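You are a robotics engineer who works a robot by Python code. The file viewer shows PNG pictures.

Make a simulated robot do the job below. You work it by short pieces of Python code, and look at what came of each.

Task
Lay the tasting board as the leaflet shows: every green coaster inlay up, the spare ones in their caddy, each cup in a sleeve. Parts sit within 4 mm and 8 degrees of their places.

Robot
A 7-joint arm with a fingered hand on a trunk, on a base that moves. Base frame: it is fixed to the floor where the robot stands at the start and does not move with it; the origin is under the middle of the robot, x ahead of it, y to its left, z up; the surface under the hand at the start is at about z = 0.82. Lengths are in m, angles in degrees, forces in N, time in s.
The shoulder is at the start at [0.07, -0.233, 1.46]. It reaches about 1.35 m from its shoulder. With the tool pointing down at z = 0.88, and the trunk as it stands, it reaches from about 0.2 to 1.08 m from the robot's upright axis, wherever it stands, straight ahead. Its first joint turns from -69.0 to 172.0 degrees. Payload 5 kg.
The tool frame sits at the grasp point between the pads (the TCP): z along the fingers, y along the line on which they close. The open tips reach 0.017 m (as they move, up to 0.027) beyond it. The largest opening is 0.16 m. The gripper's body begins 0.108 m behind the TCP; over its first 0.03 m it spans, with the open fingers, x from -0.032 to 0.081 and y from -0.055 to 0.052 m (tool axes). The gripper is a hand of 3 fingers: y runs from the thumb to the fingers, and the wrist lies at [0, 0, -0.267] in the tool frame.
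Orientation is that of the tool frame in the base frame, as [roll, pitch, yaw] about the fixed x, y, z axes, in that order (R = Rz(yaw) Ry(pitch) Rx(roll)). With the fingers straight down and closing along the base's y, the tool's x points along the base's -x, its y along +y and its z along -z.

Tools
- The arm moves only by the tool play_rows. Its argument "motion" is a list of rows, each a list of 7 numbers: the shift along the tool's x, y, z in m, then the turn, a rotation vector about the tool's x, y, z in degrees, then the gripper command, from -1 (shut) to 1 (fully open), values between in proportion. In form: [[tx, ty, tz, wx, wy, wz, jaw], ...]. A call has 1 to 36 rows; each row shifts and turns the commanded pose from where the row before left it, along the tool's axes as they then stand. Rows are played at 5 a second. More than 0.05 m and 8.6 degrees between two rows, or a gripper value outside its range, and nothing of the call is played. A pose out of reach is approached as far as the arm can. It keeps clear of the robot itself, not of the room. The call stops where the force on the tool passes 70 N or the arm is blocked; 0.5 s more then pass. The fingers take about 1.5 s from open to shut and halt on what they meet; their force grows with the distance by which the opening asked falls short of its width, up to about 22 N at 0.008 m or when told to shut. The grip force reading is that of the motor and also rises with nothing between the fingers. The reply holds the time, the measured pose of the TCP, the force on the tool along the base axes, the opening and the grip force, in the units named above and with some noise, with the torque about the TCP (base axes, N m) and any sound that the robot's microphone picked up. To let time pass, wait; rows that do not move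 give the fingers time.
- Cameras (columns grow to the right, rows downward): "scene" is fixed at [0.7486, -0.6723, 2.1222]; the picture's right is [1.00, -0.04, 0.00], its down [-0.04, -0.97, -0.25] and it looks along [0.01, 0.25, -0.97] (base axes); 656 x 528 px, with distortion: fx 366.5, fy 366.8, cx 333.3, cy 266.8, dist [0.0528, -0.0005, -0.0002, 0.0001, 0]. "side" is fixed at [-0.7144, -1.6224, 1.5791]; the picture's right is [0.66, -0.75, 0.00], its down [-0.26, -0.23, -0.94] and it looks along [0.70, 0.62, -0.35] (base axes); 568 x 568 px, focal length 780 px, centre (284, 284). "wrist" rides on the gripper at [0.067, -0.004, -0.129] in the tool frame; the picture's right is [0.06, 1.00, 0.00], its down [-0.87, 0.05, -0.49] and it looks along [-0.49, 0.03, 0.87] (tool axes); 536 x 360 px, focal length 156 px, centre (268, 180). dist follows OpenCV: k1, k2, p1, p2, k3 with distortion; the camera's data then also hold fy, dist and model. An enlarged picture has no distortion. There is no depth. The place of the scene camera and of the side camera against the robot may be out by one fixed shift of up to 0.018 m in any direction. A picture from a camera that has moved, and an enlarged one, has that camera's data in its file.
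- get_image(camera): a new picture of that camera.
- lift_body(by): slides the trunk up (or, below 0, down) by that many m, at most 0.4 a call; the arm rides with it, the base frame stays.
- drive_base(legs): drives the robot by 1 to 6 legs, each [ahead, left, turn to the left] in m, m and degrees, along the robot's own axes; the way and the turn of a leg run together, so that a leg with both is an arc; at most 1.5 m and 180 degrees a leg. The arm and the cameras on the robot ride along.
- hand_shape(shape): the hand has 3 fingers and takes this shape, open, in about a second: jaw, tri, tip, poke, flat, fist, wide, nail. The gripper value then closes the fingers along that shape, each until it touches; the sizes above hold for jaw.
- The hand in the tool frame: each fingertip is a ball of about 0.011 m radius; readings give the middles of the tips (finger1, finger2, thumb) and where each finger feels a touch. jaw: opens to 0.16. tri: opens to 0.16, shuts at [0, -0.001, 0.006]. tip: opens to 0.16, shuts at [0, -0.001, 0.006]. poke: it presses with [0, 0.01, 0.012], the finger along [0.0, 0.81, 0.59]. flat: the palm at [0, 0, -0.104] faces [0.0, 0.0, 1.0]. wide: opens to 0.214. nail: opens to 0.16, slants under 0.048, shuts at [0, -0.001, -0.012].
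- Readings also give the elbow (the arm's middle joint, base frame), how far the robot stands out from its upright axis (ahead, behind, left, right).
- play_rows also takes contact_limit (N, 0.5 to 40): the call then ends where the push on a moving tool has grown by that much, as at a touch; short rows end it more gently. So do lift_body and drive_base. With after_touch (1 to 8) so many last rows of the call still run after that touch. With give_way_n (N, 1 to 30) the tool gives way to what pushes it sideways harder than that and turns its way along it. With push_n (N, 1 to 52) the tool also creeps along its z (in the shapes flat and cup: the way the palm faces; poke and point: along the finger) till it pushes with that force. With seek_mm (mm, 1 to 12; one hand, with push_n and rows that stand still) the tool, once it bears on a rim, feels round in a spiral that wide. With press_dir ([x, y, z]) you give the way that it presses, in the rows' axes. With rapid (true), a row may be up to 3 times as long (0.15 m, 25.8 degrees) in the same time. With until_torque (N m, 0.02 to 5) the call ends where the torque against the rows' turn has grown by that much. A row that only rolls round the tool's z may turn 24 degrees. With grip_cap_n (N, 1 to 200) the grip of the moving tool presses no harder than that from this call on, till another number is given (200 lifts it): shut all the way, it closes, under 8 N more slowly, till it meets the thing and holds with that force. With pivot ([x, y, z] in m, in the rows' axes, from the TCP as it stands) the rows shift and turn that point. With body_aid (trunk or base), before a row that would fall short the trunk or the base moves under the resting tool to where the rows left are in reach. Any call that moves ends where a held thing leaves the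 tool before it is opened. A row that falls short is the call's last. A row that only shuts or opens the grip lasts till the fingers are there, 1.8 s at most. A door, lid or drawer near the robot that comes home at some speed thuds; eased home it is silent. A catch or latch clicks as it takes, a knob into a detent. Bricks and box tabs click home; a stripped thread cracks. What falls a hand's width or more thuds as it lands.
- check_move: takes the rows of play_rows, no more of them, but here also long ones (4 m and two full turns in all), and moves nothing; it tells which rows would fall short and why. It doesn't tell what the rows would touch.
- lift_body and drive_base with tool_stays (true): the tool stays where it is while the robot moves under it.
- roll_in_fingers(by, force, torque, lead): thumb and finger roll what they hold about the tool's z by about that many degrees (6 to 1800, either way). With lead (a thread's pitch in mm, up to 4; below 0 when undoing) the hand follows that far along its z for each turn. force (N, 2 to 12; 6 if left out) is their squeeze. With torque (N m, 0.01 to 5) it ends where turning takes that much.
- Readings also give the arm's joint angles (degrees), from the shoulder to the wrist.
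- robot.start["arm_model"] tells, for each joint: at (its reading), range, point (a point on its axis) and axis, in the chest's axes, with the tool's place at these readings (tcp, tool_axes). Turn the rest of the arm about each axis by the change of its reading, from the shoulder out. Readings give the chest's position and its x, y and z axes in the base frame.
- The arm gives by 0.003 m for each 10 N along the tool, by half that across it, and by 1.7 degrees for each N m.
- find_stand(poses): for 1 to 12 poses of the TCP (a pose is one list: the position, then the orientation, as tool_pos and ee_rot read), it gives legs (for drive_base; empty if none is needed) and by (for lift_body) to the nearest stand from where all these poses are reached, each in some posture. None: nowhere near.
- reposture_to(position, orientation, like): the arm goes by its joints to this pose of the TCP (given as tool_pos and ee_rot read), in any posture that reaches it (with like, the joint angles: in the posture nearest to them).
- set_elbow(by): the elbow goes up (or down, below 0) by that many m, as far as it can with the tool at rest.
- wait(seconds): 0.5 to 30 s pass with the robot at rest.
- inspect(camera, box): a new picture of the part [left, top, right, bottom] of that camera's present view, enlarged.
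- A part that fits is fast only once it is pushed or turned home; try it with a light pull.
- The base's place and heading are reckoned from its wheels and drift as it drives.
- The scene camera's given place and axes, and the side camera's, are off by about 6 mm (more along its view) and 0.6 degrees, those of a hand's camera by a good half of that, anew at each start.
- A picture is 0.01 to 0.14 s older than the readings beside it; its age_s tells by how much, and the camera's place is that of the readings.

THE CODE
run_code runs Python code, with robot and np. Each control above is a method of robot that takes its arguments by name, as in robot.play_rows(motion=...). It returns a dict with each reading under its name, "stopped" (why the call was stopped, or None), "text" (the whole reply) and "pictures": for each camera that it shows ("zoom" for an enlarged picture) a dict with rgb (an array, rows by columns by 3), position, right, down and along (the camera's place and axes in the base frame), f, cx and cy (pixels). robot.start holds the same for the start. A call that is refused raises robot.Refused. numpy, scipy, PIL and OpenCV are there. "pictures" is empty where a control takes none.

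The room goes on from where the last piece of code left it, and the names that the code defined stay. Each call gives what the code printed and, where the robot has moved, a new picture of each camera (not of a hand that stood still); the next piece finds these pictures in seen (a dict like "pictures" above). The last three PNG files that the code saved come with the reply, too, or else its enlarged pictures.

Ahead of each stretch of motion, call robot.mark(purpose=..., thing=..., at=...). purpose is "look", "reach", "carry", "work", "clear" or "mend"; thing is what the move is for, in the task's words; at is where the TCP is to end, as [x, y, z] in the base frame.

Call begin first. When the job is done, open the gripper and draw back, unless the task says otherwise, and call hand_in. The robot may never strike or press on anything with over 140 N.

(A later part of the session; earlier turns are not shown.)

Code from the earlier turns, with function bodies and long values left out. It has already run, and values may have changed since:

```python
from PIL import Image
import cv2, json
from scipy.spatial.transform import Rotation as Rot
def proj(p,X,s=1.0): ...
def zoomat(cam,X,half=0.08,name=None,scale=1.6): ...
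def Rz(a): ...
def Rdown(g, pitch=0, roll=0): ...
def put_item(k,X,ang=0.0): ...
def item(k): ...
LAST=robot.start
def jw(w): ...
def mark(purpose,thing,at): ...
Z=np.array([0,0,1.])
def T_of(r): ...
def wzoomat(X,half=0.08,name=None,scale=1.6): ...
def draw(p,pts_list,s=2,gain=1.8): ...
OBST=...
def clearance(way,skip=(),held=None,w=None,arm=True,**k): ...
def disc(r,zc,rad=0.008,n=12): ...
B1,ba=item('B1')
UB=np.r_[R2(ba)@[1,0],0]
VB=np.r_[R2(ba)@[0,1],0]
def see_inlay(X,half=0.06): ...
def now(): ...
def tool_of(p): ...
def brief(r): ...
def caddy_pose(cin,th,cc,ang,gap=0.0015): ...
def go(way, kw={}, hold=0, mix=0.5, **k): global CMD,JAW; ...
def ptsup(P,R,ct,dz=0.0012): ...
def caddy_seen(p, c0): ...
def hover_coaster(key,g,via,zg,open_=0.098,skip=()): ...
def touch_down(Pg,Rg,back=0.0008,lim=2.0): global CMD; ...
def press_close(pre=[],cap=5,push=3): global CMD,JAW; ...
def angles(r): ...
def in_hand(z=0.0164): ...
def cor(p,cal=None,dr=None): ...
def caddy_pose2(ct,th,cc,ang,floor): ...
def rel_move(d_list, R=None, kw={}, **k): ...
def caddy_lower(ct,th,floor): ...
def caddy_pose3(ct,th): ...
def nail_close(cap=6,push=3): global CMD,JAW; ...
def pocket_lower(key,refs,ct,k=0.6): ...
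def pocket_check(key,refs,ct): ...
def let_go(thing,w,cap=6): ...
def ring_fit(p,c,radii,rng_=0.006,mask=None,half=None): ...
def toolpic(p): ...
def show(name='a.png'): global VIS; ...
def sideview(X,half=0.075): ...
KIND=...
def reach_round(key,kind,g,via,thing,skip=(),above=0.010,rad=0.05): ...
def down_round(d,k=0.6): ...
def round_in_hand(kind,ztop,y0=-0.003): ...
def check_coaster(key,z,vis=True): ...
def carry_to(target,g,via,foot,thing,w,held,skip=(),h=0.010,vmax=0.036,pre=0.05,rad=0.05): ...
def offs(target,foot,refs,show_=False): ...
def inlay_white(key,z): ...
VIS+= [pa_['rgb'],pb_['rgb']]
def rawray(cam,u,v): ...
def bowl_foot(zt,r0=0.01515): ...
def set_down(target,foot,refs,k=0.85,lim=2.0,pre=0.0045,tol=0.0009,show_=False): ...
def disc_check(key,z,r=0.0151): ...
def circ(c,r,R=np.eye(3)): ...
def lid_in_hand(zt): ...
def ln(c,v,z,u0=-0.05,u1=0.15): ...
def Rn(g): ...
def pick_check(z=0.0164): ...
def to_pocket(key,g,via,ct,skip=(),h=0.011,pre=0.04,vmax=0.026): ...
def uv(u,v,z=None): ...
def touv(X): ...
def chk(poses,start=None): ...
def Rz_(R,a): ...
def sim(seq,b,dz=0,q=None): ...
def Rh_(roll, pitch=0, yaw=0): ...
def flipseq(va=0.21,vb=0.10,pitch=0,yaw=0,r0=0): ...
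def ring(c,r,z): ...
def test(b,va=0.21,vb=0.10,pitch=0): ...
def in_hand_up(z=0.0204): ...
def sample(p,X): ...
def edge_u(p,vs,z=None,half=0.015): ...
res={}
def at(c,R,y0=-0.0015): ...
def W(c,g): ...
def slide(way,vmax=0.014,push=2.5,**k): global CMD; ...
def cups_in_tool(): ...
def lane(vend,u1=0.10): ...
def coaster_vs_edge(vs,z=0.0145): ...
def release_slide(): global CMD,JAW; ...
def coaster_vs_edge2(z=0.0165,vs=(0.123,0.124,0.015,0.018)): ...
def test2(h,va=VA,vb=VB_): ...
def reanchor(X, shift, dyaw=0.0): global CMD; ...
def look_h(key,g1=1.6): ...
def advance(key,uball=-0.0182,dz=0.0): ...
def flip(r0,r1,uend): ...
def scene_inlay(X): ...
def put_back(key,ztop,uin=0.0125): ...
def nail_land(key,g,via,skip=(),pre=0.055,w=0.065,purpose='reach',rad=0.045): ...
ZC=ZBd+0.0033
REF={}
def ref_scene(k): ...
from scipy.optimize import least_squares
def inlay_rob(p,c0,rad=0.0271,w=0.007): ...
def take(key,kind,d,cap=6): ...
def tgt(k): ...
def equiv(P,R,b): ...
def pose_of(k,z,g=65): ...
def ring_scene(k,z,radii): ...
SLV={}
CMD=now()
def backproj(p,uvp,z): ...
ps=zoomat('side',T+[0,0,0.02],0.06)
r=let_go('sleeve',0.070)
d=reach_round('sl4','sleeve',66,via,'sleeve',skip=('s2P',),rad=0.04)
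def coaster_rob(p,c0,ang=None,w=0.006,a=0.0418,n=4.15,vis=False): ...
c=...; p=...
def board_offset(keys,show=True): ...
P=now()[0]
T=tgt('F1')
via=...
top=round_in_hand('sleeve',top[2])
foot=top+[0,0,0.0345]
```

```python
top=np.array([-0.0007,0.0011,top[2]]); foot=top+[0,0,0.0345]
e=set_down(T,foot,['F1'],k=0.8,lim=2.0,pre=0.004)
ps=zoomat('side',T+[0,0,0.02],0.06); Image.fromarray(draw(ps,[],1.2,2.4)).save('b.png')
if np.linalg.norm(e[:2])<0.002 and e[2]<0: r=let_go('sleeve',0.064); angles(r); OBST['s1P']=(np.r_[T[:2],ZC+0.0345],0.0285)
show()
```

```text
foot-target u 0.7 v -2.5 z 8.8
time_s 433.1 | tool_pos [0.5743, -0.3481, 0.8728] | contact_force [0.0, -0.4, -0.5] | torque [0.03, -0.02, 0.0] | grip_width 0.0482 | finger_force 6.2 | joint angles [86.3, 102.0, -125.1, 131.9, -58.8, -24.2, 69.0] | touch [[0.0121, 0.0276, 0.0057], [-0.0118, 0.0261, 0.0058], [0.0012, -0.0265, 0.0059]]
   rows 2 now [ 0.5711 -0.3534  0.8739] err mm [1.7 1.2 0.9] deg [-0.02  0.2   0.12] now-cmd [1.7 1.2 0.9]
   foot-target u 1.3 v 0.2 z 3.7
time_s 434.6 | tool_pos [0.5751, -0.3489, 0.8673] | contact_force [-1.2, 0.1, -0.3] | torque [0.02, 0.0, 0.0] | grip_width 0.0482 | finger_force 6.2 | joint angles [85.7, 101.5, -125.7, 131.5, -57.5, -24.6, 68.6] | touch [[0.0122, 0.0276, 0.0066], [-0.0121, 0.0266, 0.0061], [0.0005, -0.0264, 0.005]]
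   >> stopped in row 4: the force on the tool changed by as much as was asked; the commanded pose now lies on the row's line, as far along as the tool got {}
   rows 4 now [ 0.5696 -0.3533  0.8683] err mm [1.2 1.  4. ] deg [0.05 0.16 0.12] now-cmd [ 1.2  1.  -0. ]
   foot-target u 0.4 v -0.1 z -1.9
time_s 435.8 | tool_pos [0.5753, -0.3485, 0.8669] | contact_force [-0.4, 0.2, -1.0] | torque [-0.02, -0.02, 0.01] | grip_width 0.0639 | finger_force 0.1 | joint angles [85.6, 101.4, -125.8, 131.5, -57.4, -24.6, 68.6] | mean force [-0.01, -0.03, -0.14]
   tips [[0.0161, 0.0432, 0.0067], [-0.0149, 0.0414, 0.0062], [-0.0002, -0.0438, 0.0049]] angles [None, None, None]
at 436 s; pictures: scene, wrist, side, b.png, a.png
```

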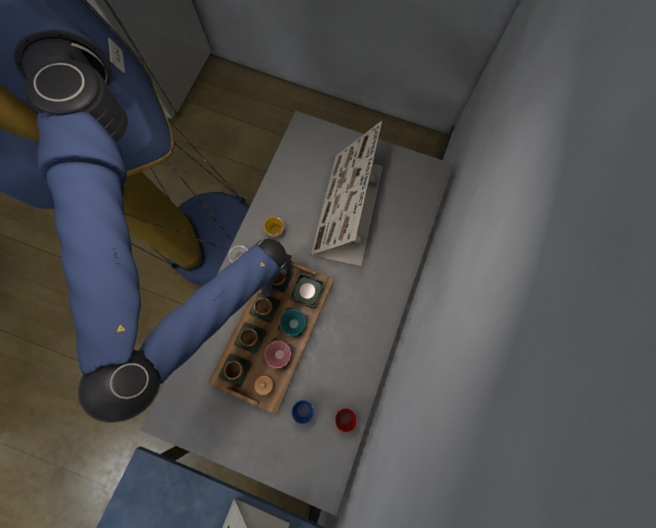

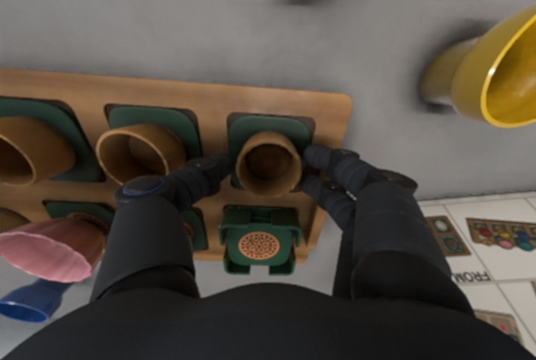

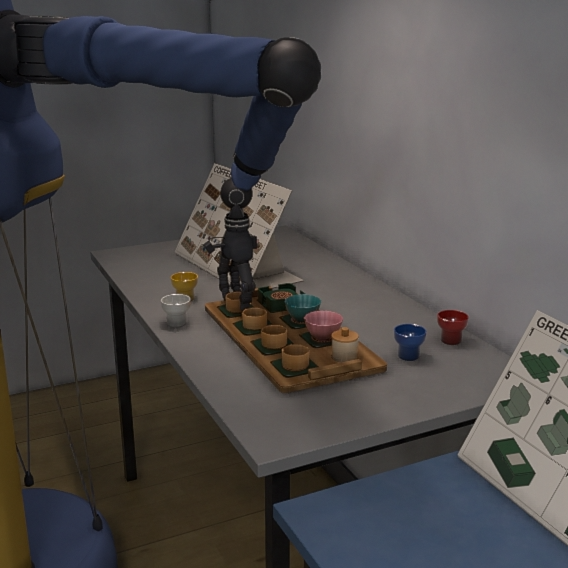

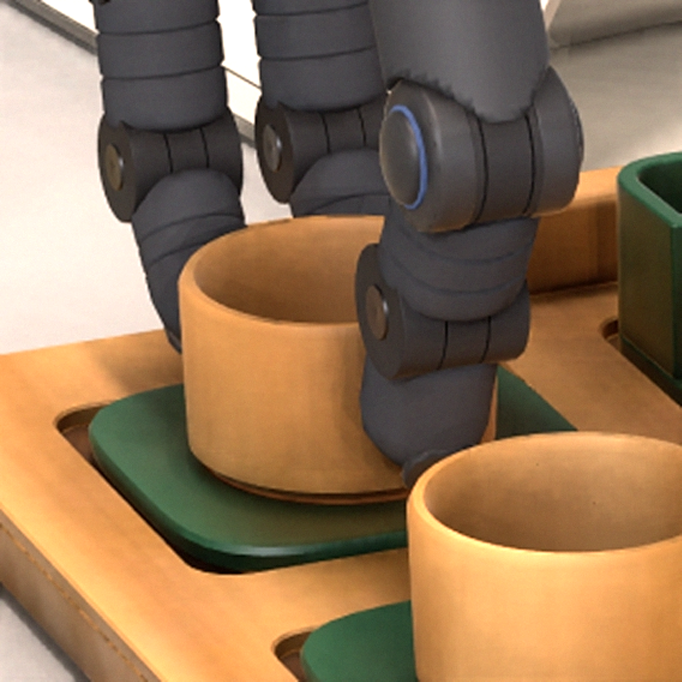

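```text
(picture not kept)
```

```python
for k in('blue','red'): put_item(k,res[k])
P=now()[0]
via=[(P+[0,0,0.05],Rdown(65)),(P+[0.01,-0.04,0.085],Rdown(65),jw(0.088))]
d=reach_round('blue','cup',65,via,'blue cup',skip=('s1P',),rad=0.04)
SLV['F1']=ring_scene('F1',ZC+0.0345,KIND['sleeve']['radii'])
# room for the open hand between two seated cups
sv=dict(OBST)
for k in('F2','F4'): OBST['t'+k]=(np.r_[item(k)[0][:2],ZC+0.004+0.0642],0.0355)
for g in(65,45,20):
    Pp=np.r_[item('F3')[0][:2],ZC+0.004+0.0642-0.004]; print(g); clearance([(Pp,Rdown(g))],start=(Pp+[0,0,0.03],Rdown(g)),w=0.083,arm=False,skip=('s3P',))
OBST.clear(); OBST.update(sv)
show()
```

```text
clearance: {'tealP': (46, 15), 'pinkP': (46, 15), 'jarP': (49, 18), 'caddyP': (48, 0), 's2P': (20, 0)} of 28 ik err 0.0 q end [  73.  110. -109.   82.  -57.   10.   21.]
   clearance: {} of 3 ik err 0 q end [  86.  101. -126.  132.  -57.  -25.   69.]
time_s 439.5 | tool_pos [0.6617, -0.797, 0.9111] | contact_force [0.5, -0.9, -0.3] | torque [0.01, -0.03, 0.04] | grip_width 0.0874 | finger_force 0.0 | joint angles [88.0, 112.1, -113.6, 81.7, -64.6, 3.9, 16.4]
   rows 16 now [ 0.6531 -0.8015  0.9116] err mm [-0.1 -0.5 -0.5] deg [-0.02  0.01  0.22] now-cmd [ 1.1  0.2 -1. ]
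   correction [  0.1   4.1 -31.5]
   F1: from pocket u -0.6 v -0.5 | from coaster u -0.8 v 0.8
65
   clearance: {'s4P': (30, 2), 's2P': (32, 2), 'tF2': (9, 2), 'tF4': (5, 2)} of 3 ik err 0 q end [  88.  112. -114.   82.  -65.    4.   16.]
45
   clearance: {'tealP': (47, 2), 'pinkP': (47, 2), 's4P': (34, 2), 's2P': (29, 2), 'tF2': (6, 2), 'tF4': (11, 2)} of 3 ik err 0 q end [  88.  112. -114.   82.  -65.    4.   16.]
20
   clearance: {'tealP': (45, 2), 'pinkP': (25, 2), 's2P': (39, 2), 'tF2': (20, 2), 'tF4': (33, 2)} of 3 ik err 0 q end [  88.  112. -114.   82.  -65.    4.   16.]
at 439 s; pictures: scene, wrist, side, a.png
```

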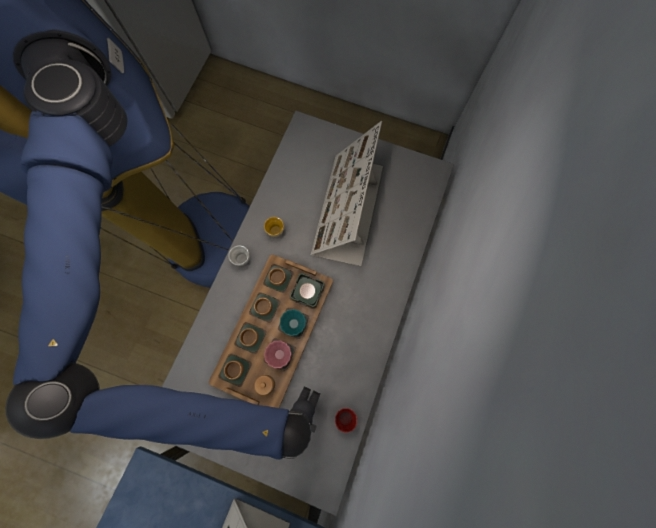

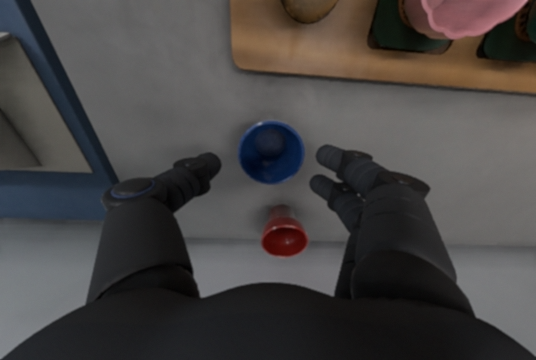

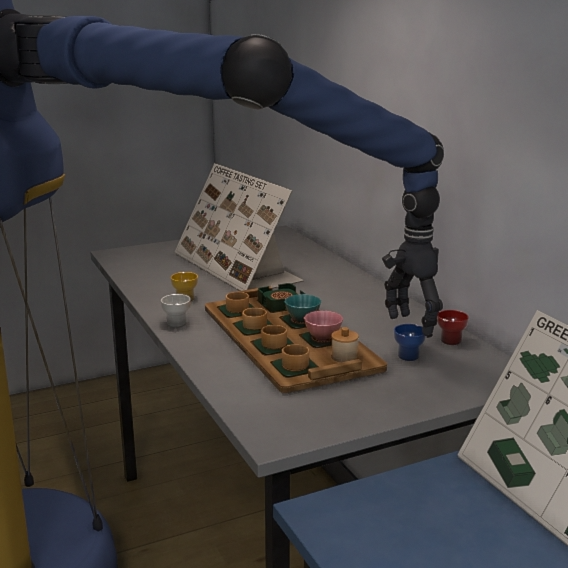

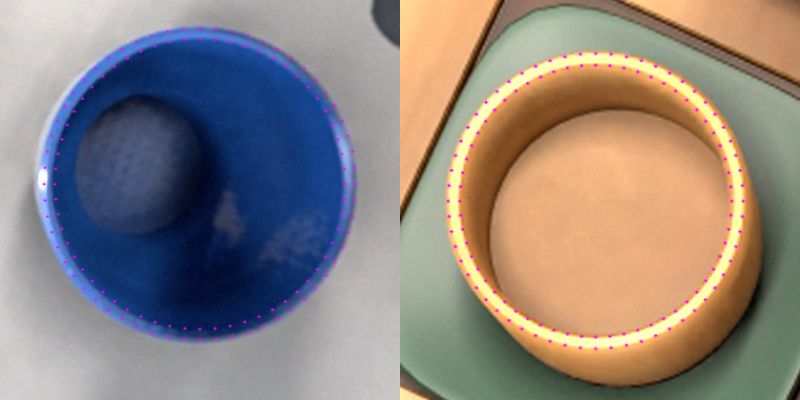

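```python
def cup_floor(top):
    P,R=now(); p=wzoomat(P+R@top,0.06); t,F=toolpic(p); z=top[2]+0.058
    c,vis=ring_fit(t,[top[0],top[1],-z],[0.0205]); VIS.append(vis); c=F@c; print('   floor-rim',((c-top)[:2]*1000).round(1)); return (c-top)[:2]
def cup_to(key,name,slot,g,via,d,pre=0.04):
    top,foot=take(key,'cup',d,cap=7); f0=cup_floor(top)
    T=np.r_[SLV[slot][:2],ZC+0.0345]; P=now()[0]
    Pp=carry_to(T,g,[(P+v[0],v[1]) if len(v)==3 else v for v in via],foot,name,0.072,np.vstack([disc(0.026,foot[2]-0.005,0.005),disc(0.036,foot[2]-0.045,0.005)]),skip=('s%sP'%slot[1],),h=0.008,pre=pre,rad=0.03,vmax=0.032)
    top=round_in_hand('cup',top[2]); f1=cup_floor(top); foot=top+np.r_[f1-f0,0.0642]
    e=offs(T,foot,[slot],True); return T,top,foot,f0,f1
via=[(np.array([0,0,0.05]),Rdown(65),1),(np.array([0.0,0.07,0.085]),Rdown(65),1),(uv(0.335,0.44,0.975),Rdown(65))]
T,top,foot,f0,f1=cup_to('blue','blue cup','F2',65,via,d,pre=0.025)
ps=zoomat('side',T+[0,0,0.02],0.07); Image.fromarray(draw(ps,[],1.2,2.2)).save('b.png')
show()
```

```text
time_s 440.5 | tool_pos [0.6638, -0.793, 0.8796] | contact_force [0.7, 0.5, 0.7] | torque [0.01, 0.02, -0.01] | grip_width 0.0874 | finger_force 0.0 | joint angles [88.2, 110.5, -118.3, 80.6, -60.3, 4.9, 17.3]
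   rows 4 now [ 0.654  -0.8008  0.8805] err mm [ 1.8 -2.  -0.7] deg [-0.13  0.23  0.23] now-cmd [ 1.8 -2.  -0.7]
time_s 442.3 | tool_pos [0.6636, -0.7932, 0.8799] | contact_force [-0.6, -0.4, 0.9] | torque [-0.01, -0.02, -0.01] | grip_width 0.0606 | finger_force 6.7 | joint angles [88.2, 110.5, -118.3, 80.6, -60.3, 4.8, 17.3] | mean force [-0.09, 0.07, -0.08] | touch [[0.0139, 0.0339, 0.0055], [-0.0121, 0.0327, 0.0058], [0.0018, -0.0321, 0.0041]]
   in hand [ 1.4  1.8 -3.4]
   floor-rim [-5. -2.]
   clearance: {'tealP': (22, 19), 'pinkP': (19, 10)} of 24 ik err 0.0 q end [  75.  119. -109.  133.  -61.  -16.   56.]
time_s 447.0 | tool_pos [0.5306, -0.4528, 0.9436] | contact_force [0.7, 0.3, -0.2] | torque [-0.02, 0.04, 0.03] | grip_width 0.0597 | finger_force 7.2 | joint angles [83.0, 120.1, -112.2, 132.8, -65.9, -16.3, 54.6] | touch [[0.0142, 0.0339, 0.0061], [-0.0127, 0.0303, 0.0057], [0.0007, -0.032, 0.0054]]
   rows 18 now [ 0.523  -0.4577  0.9439] err mm [ 1.   2.  -0.9] deg [ 0.17 -0.14  0.16] now-cmd [ 1.3  0.8 -1.3]
   in hand [ 4.8  1.4 -3.4]
   floor-rim [-4.6 -0.2]
    F2 u -2.1 v 0.8 yaw 1.0 n 66 e 0.19
   foot-target u -1.6 v 3.1 z 7.1
at 447 s; pictures: scene, wrist, side, c.png, b.png, a.png
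```

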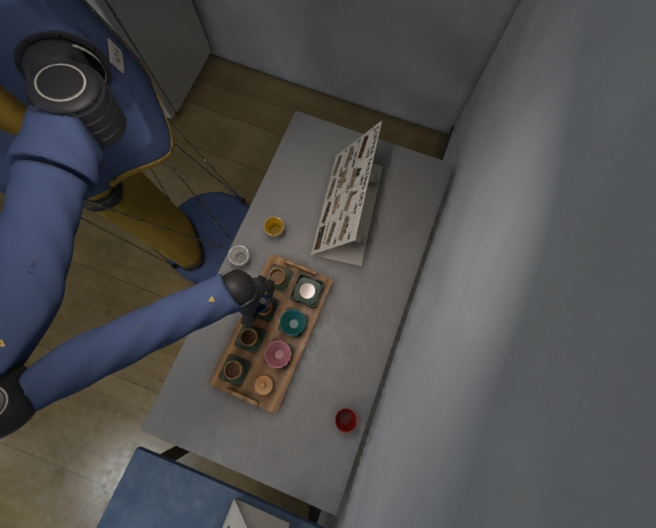

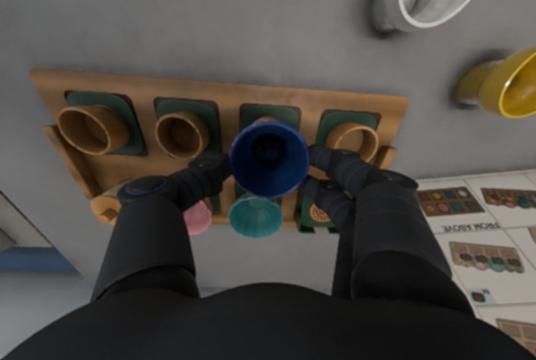

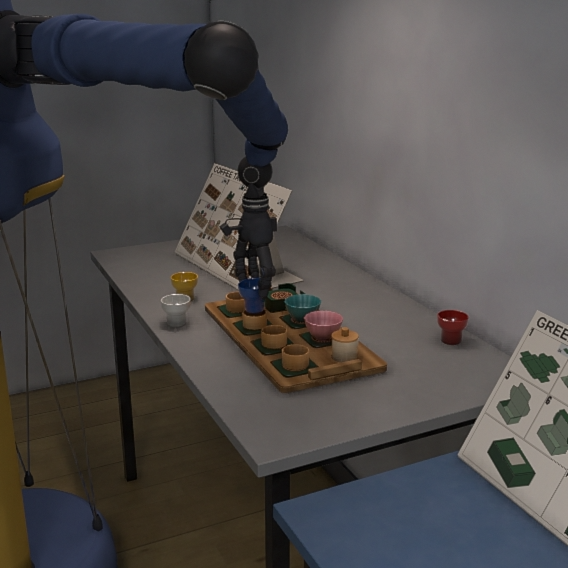

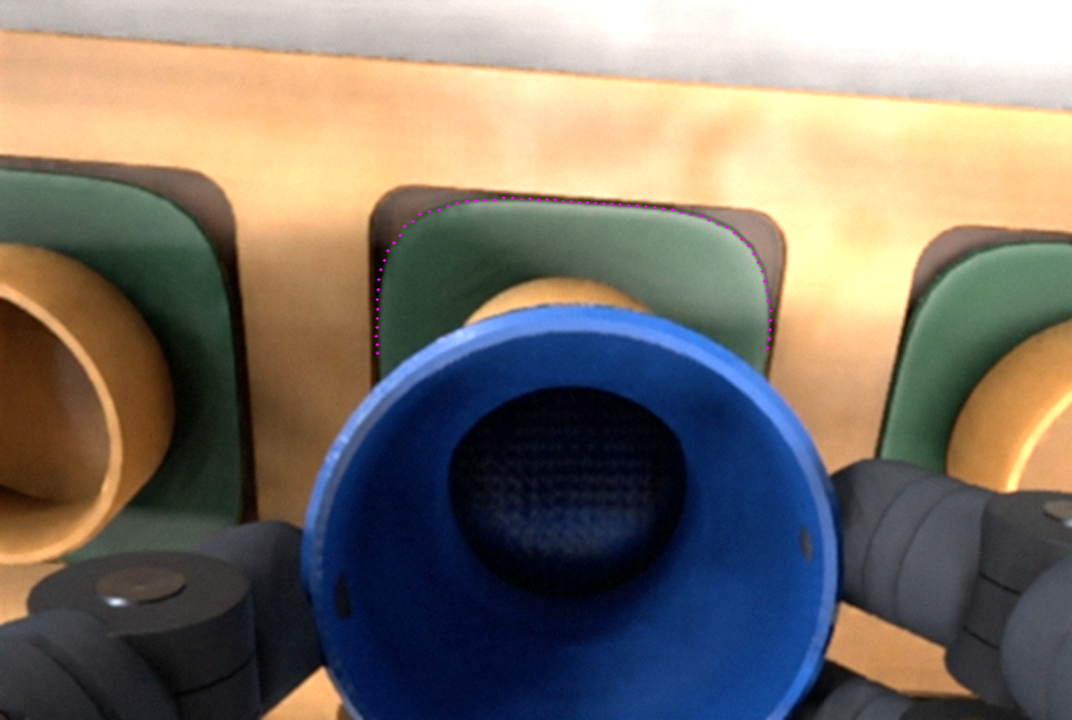

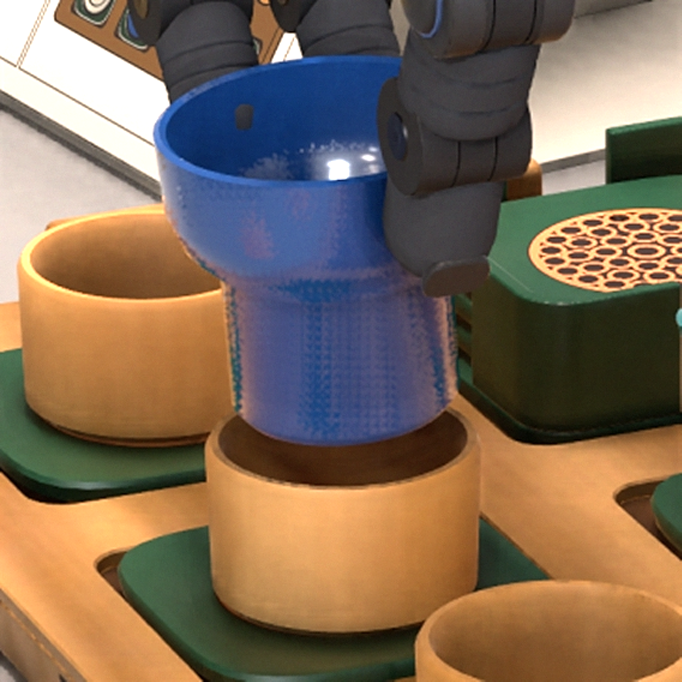

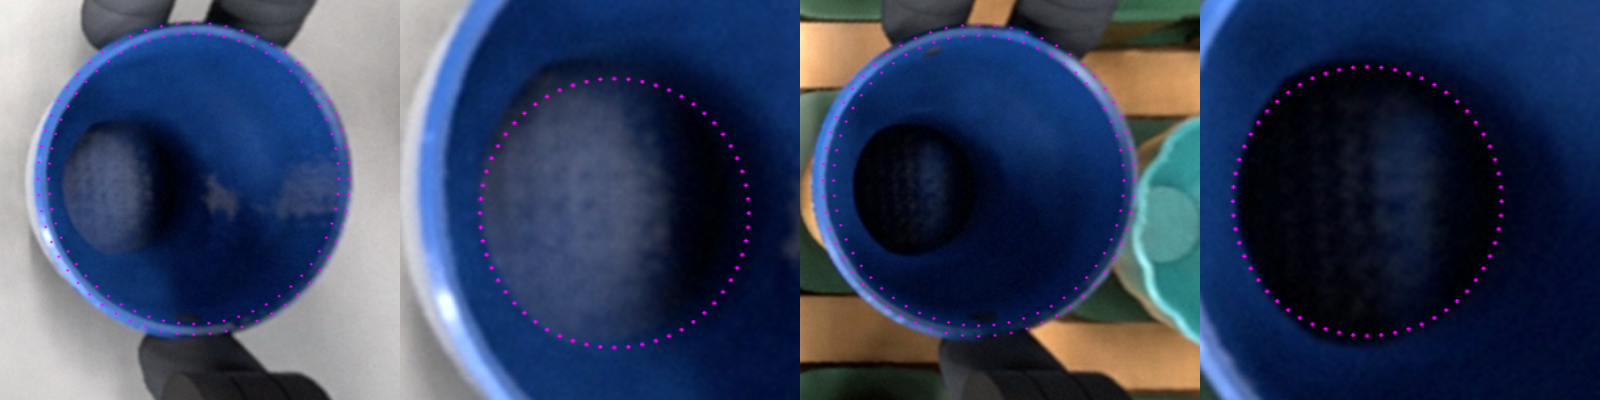

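```python
print(LAST['fingertips'])
def side_cup(T,top,slot,name='b.png'):
    off,p=board_offset([slot],False); P,R=tool_of(p); C=P+R@top-off
    ps=zoomat('side',T+[0,0,0.018],0.062); q=cor(ps); n=T-q['position']; n[2]=0; n/=np.linalg.norm(n); rt=np.cross(n,Z)
    xs=np.arange(-0.045,0.045,0.0001); zs_=np.arange(0.085,-0.04,-0.0001); X=T+xs[None,:,None]*rt+zs_[:,None,None]*Z; im=np.clip(sample(ps,X)*2.4,0,255).astype(np.uint8).copy()
    cx=(C-T)@rt
    for x0,z0,z1,col in [(-0.0285,-0.034,0,(255,255,0)),(0.0285,-0.034,0,(255,255,0)),(cx-0.024,C[2]-T[2]-0.064,C[2]-T[2]-0.034,(255,0,0)),(cx+0.024,C[2]-T[2]-0.064,C[2]-T[2]-0.034,(255,0,0)),(cx-0.0352,C[2]-T[2]-0.01,C[2]-T[2],(255,0,0)),(cx+0.0352,C[2]-T[2]-0.01,C[2]-T[2],(255,0,0))]:
        for z in np.arange(z0,z1+1e-6,0.002): cv2.circle(im,(int((x0+0.045)*1e4),int((0.085-z)*1e4)),2,col,-1)
    Image.fromarray(im).save(name); print('   right dir in u,v',round(rt@UB,2),round(rt@VB,2),'rim offset %.1f'%(cx*1000))
top=round_in_hand('cup',top[2]); side_cup(T,top,'F2')
show()
```

```text
[[0.0151, 0.0431, 0.0051], [-0.0151, 0.0384, 0.0063], [0.0002, -0.0421, 0.0053]]
   in hand [ 4.8  1.4 -3.4]
   right dir in u,v 0.93 -0.37 rim offset -1.5
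at 447 s; pictures: b.png, a.png
```

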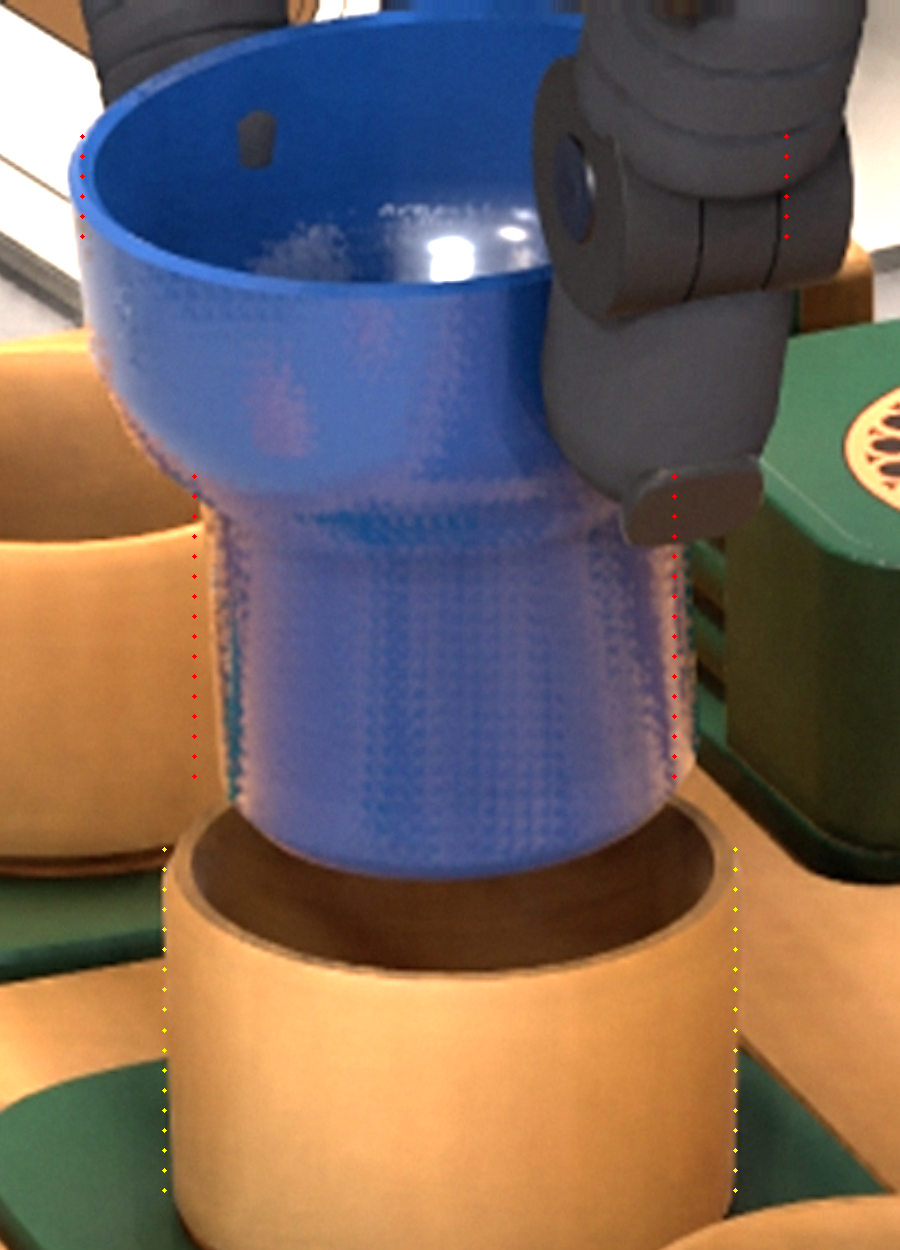

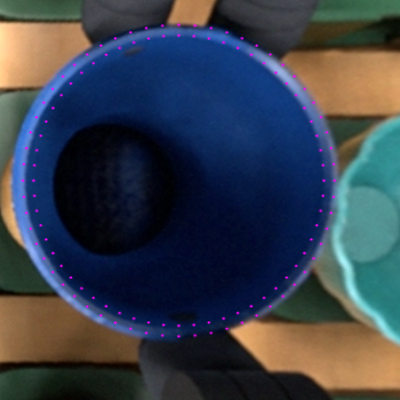

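```python
foot=np.array([0.0022,0.0014,0.0620]); e=offs(T,foot,['F2'])
Rc=Rot.from_rotvec(np.radians(3.5)*VB).as_matrix()@CMD[1]; Pf=CMD[0]+CMD[1]@foot
k=0.9; f1_=Pf+[-k*e[0],-k*e[1],-e[2]+0.003]; f2_=f1_-[0,0,0.009]
mark('carry','blue cup',np.r_[T[:2],ZC+0.004+0.062])
r=go([(f1_-Rc@foot,Rc),(f2_-Rc@foot,Rc)],kw=dict(contact_limit=1.8),mix=0,rad=0.001,vmax=0.003,v0=0.003,v1=0.003,wmax=2); print(r['fingertips'])
top=round_in_hand('cup',top[2]+0.0015); e=offs(T,foot,['F2']); side_cup(T,top,'F2')
show()
```

```text
foot-target u 1.4 v 1.3 z 5.9
time_s 448.7 | tool_pos [0.5299, -0.4539, 0.9317] | contact_force [-0.4, 1.0, -0.9] | torque [0.02, -0.08, 0.02] | grip_width 0.0597 | finger_force 6.7 | joint angles [82.3, 117.8, -112.6, 130.3, -66.7, -13.1, 54.8] | touch [[0.014, 0.0342, 0.0062], [-0.0121, 0.0306, 0.0059], [0.0006, -0.0324, 0.0049]]
   rows 5 now [ 0.5245 -0.4604  0.9325] err mm [ 1.1  0.2 -0.5] deg [-0.25  0.07  0.2 ] now-cmd [ 1.1  0.2 -0.5]
[[0.0151, 0.0431, 0.0051], [-0.0151, 0.0384, 0.0063], [0.0002, -0.0421, 0.0053]]
   in hand [ 3.6  1.8 -1.9]
   foot-target u -2.7 v -0.9 z -5.2
   right dir in u,v 0.93 -0.37 rim offset -0.2
at 449 s; pictures: scene, wrist, side, b.png, a.png
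```

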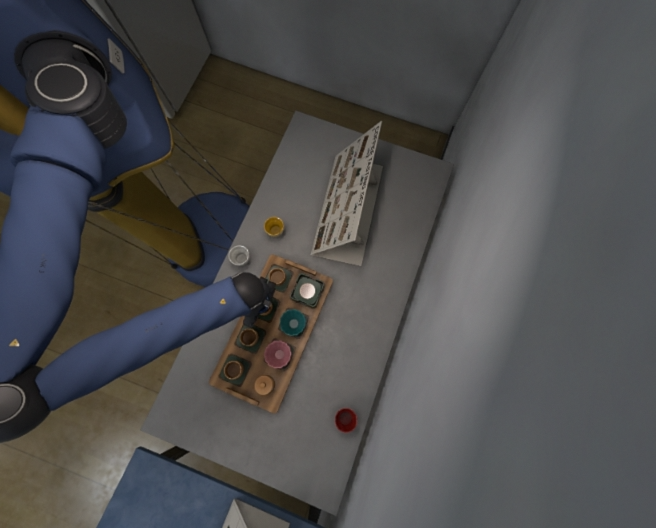

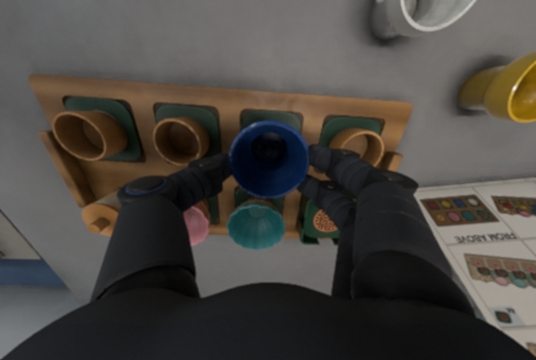

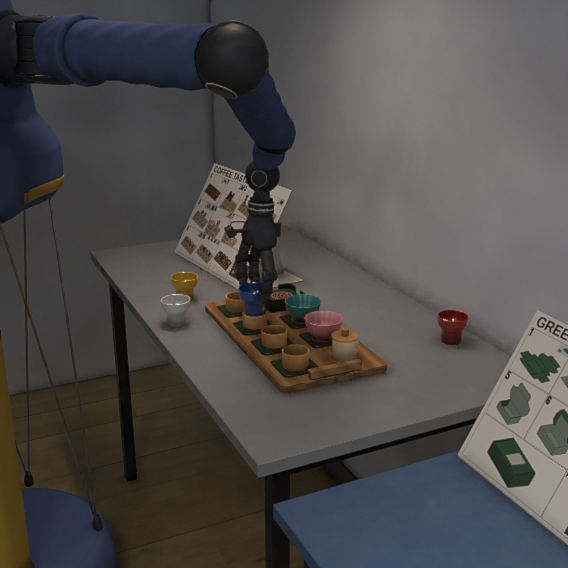

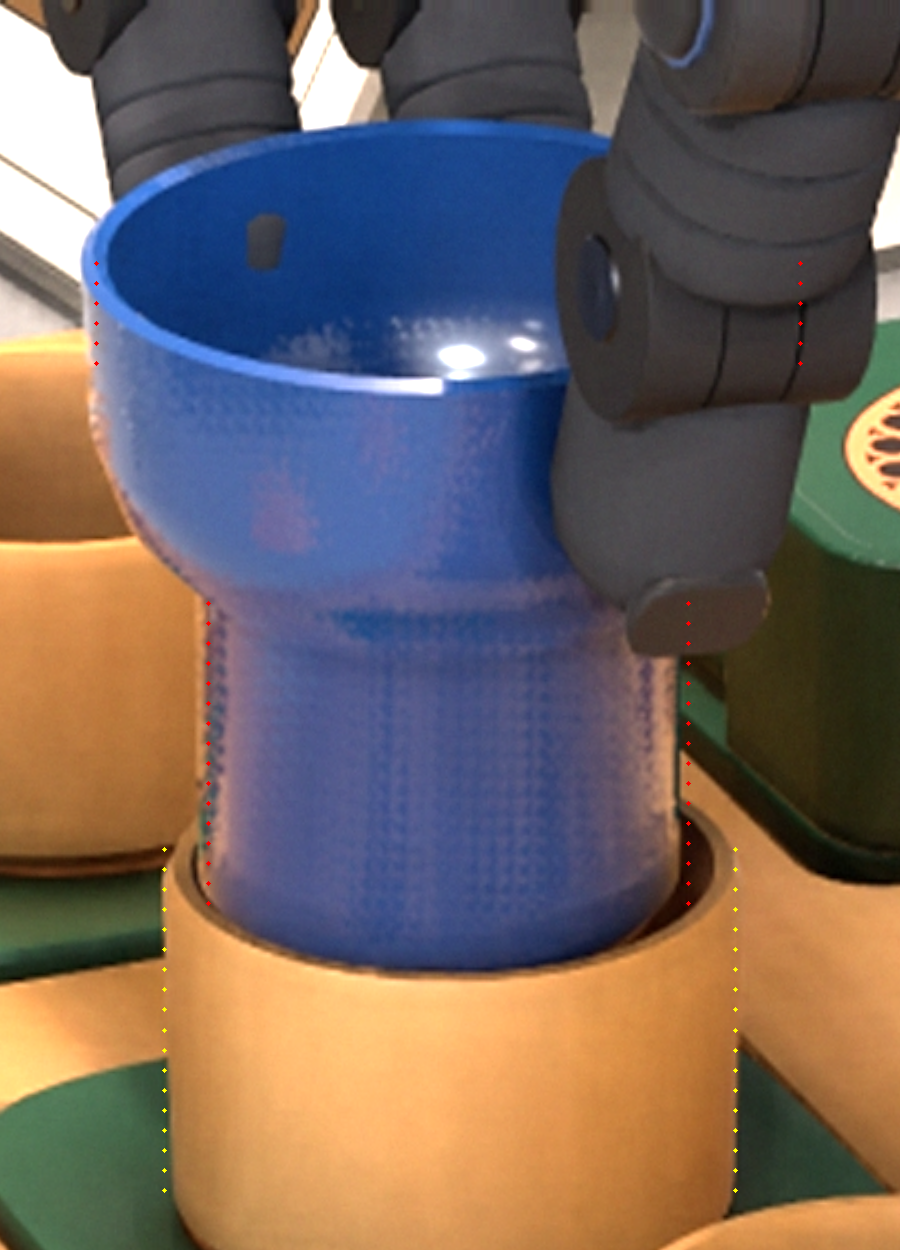

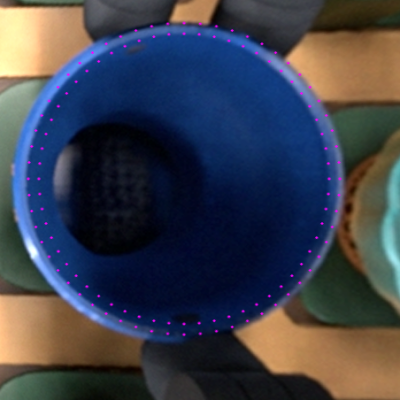

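```python
d=0.0014*UB+0.0006*VB
r=rel_move([d-[0,0,0.003],d-[0,0,0.030]],kw=dict(contact_limit=2.0),rad=0.001,vmax=0.004,v0=0.003,v1=0.002)
e=offs(T,foot,['F2']); side_cup(T,top,'F2')
show()
```

```text
time_s 451.0 | tool_pos [0.5304, -0.455, 0.9051] | contact_force [-0.4, 0.6, 0.6] | torque [-0.04, 0.02, 0.02] | grip_width 0.0597 | finger_force 7.0 | joint angles [81.3, 116.2, -115.1, 128.8, -63.2, -14.2, 53.9] | touch [[0.0138, 0.034, 0.0064], [-0.0123, 0.0299, 0.0064], [0.0012, -0.0321, 0.0046]]
   >> stopped in row 8: the force on the tool changed by as much as was asked; the commanded pose now lies on the row's line, as far along as the tool got {}
   rows 8 now [ 0.5256 -0.4599  0.9064] err mm [0.7 0.7 3.3] deg [-0.12  0.09  0.31] now-cmd [0.7 0.7 0. ]
   foot-target u -0.4 v -0.6 z -31.4
   right dir in u,v 0.93 -0.37 rim offset 2.0
at 451 s; pictures: scene, wrist, side, b.png, a.png
```

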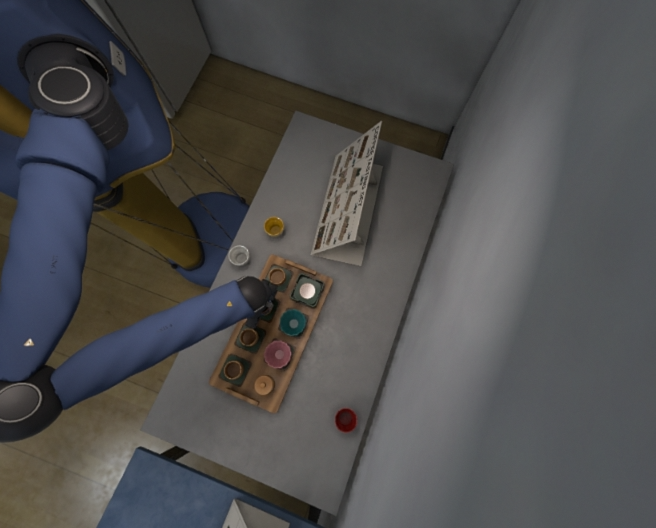

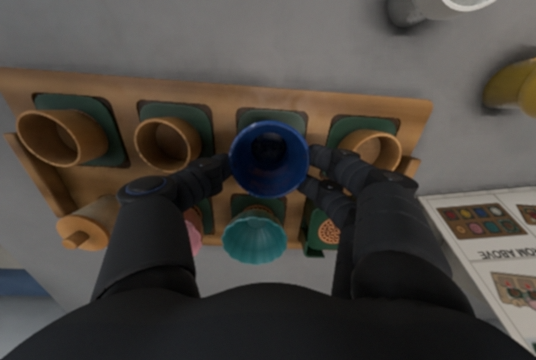

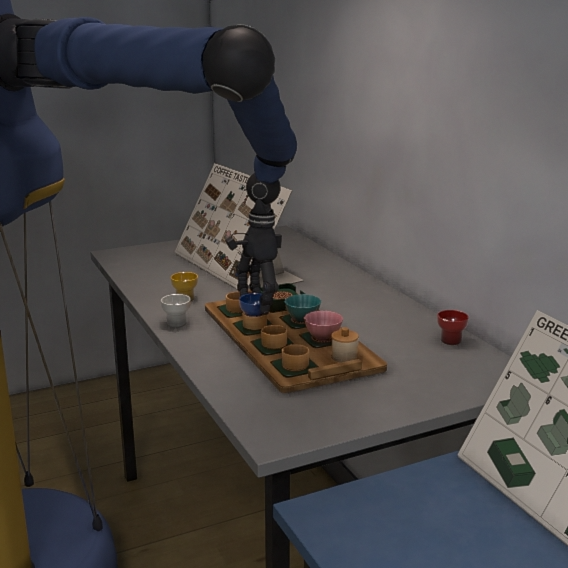

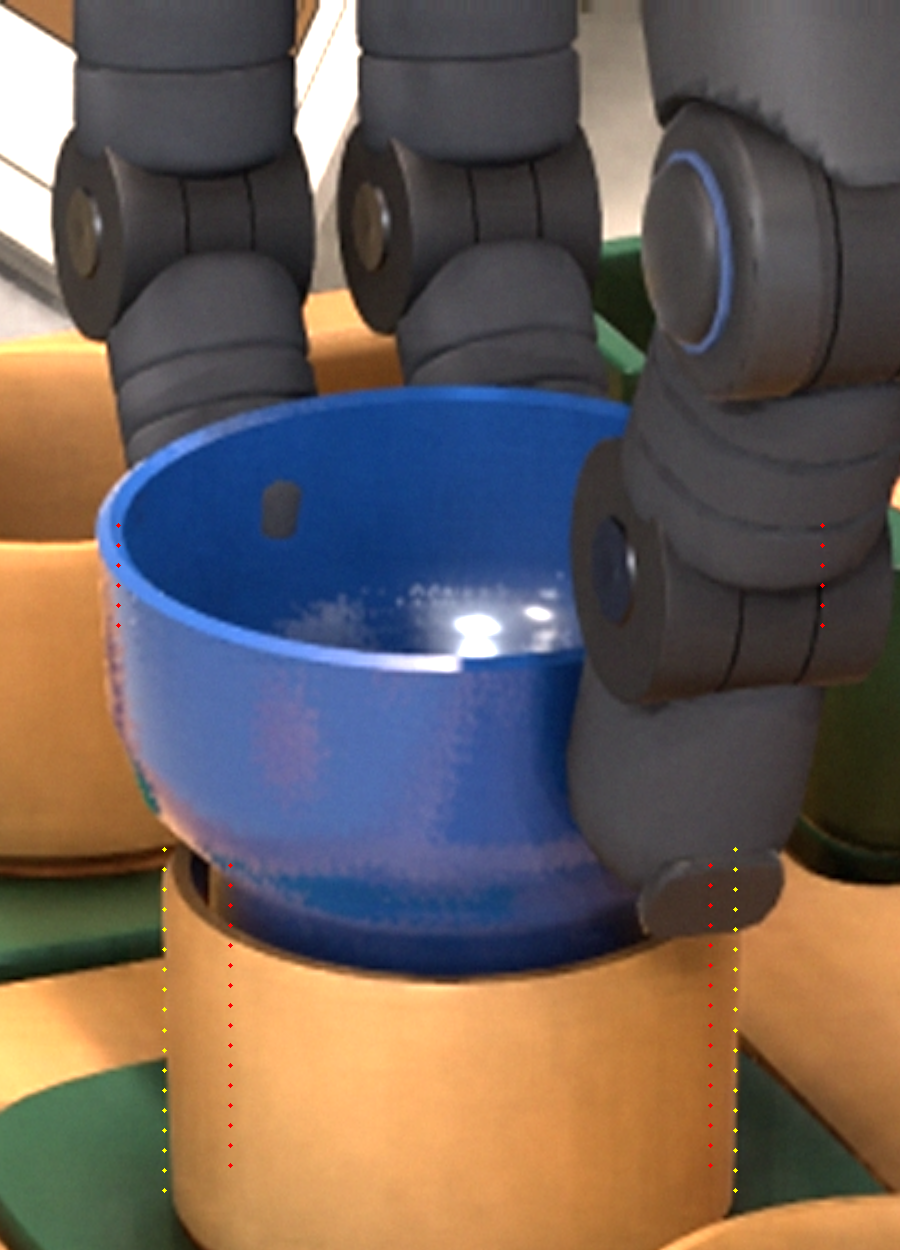

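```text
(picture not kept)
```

```python
r=let_go('blue cup',0.084,cap=7); angles(r); assert r['grip_width']>0.08
ZR=ZC+0.0031+0.0642; OBST['c2P']=(np.r_[T[:2],ZR],0.0355)
P=now()[0]
via=[(P+[0,0,0.04],Rdown(65)),(P+[0.03,-0.04,0.055],Rdown(65),jw(0.088))]
d=reach_round('red','cup',66,via,'red cup',skip=('c2P',),rad=0.03)
CUP={}; CUP['F2']=ring_scene('F2',ZR,KIND['cup']['radii'])
show()
```

```text
time_s 452.2 | tool_pos [0.5306, -0.455, 0.905] | contact_force [0.4, 0.4, 0.6] | torque [-0.01, 0.01, 0.01] | grip_width 0.0834 | finger_force 0.1 | joint angles [81.3, 116.2, -115.1, 128.8, -63.2, -14.2, 53.9] | mean force [-0.1, -0.17, -0.15]
   tips [[0.0143, 0.0522, 0.0059], [-0.0144, 0.052, 0.0058], [0.0002, -0.0541, 0.0046]] angles [None, None, None]
   clearance: {'wall': (29, 26), 's3P': (36, 0), 's2P': (32, 0), 's1P': (39, 0)} of 27 ik err 0.0 q end [ 65.  96. -99.  62. -61.  17.  16.]
   clearance: {'wall': (31, 0)} of 3 ik err 0 q end [  81.  116. -115.  129.  -63.  -14.   54.]
time_s 456.2 | tool_pos [0.7962, -0.8209, 0.9103] | contact_force [-0.1, -0.8, 0.0] | torque [0.0, 0.03, 0.01] | grip_width 0.0874 | finger_force 0.0 | joint angles [74.4, 96.9, -104.8, 63.4, -62.9, 14.3, 14.9]
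   rows 15 now [ 0.7866 -0.83    0.9112] err mm [-2.   0.6 -1. ] deg [-0.16  0.1   0.11] now-cmd [-0.6  1.7 -0.8]
   correction [  0.2   1.4 -31. ]
   F2: from pocket u -1.6 v -1.8 | from coaster u -0.7 v -2.4
at 456 s; pictures: scene, wrist, side, a.png
```

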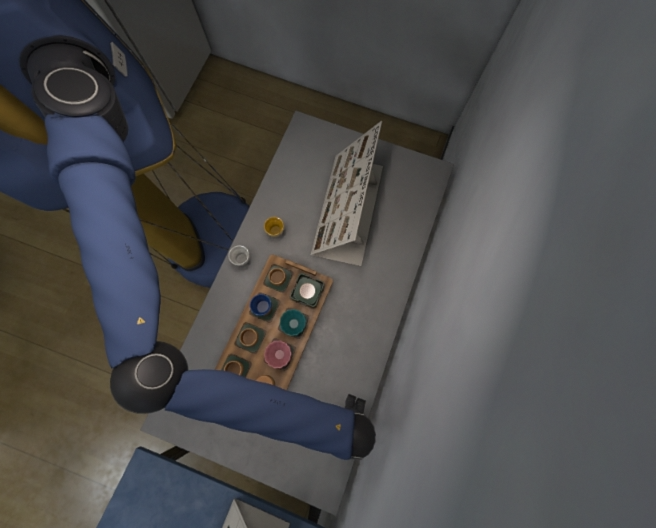

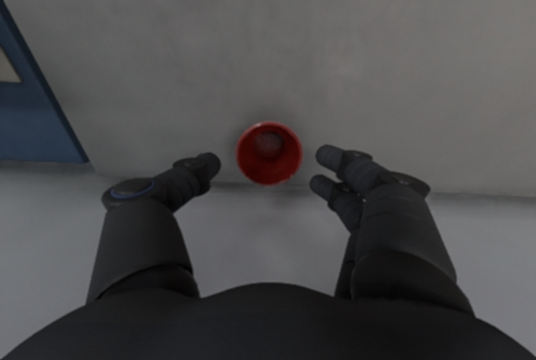

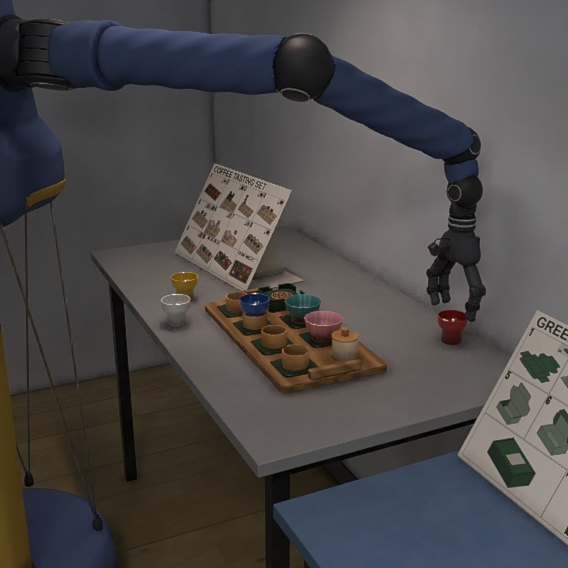

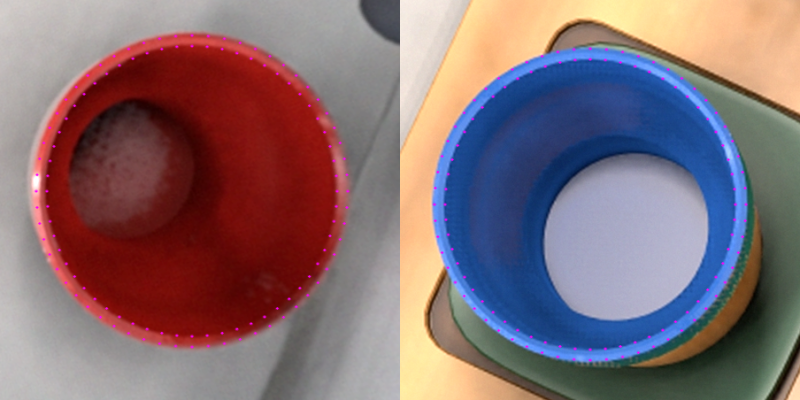

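```python
KIND['cup']['radii']=[0.0357,0.0331]
def cup_to(key,name,slot,g,via,d,pre=0.04,cap=5):
    top,foot=take(key,'cup',d,cap=cap); print(LAST['fingertips'])
    T=np.r_[SLV[slot][:2],ZC+0.0345]; P=now()[0]
    Pp=carry_to(T,g,[(P+v[0],v[1]) if len(v)==3 else v for v in via],foot,name,0.072,np.vstack([disc(0.026,foot[2]-0.005,0.005),disc(0.036,foot[2]-0.045,0.005)]),skip=('s%sP'%slot[1],),h=0.008,pre=pre,rad=0.03,vmax=0.032)
    print(LAST['fingertips']); top=round_in_hand('cup',top[2]); foot=top+[0,0,0.0642]
    e=offs(T,foot,[slot],True); side_cup(T,top,slot); return T,top,foot
via=[(np.array([0,0,0.04]),Rdown(66),1),(uv(0.47,0.265,0.985),Rdown(65)),(uv(0.30,0.27,0.988),Rdown(65))]
T,top,foot=cup_to('red','red cup','F4',65,via,d,pre=0.035)
show()
```

```text
time_s 457.5 | tool_pos [0.7989, -0.8211, 0.8803] | contact_force [-0.4, -0.2, 0.5] | torque [0.03, -0.01, -0.02] | grip_width 0.0874 | finger_force 0.1 | joint angles [72.1, 94.9, -107.9, 62.0, -58.1, 16.8, 16.9]
   rows 4 now [ 0.7891 -0.8282  0.8794] err mm [ 1.8  2.5 -1.5] deg [-0.2   0.16  0.26] now-cmd [ 1.8  2.5 -1.5]
time_s 459.0 | tool_pos [0.7991, -0.8209, 0.8805] | contact_force [0.2, -0.1, -0.1] | torque [-0.02, -0.01, 0.01] | grip_width 0.0626 | finger_force 5.0 | joint angles [72.1, 94.9, -107.8, 62.1, -58.0, 16.8, 16.9] | mean force [-0.07, -0.13, -0.04] | touch [None, [-0.0111, 0.0302, 0.006], [0.0008, -0.0334, 0.0051]]
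Traceback (most recent call last):
  File "code150", line 9, in <module>
    T,top,foot=cup_to('red','red cup','F4',65,via,d,pre=0.035)
               ~~~~~~^^^^^^^^^^^^^^^^^^^^^^^^^^^^^^^^^^^^^^^^^
  File "code150", line 3, in cup_to
    top,foot=take(key,'cup',d,cap=cap); print(LAST['fingertips'])
             ~~~~^^^^^^^^^^^^^^^^^^^^^
  File "code131", line 2, in take
    r=down_round(d,0.7); r=grip(-1,cap); assert r['finger_force']>cap-2 and all(t is not None for t in r['touch']),r['touch']
                                                ^^^^^^^^^^^^^^^^^^^^^^^^^^^^^^^^^^^^^^^^^^^^^^^^^^^^^^^^^^^^^^^^^^
AssertionError: [None, [-0.0111, 0.0302, 0.006], [0.0008, -0.0334, 0.0051]]
at 459 s; pictures: scene, wrist, side
```

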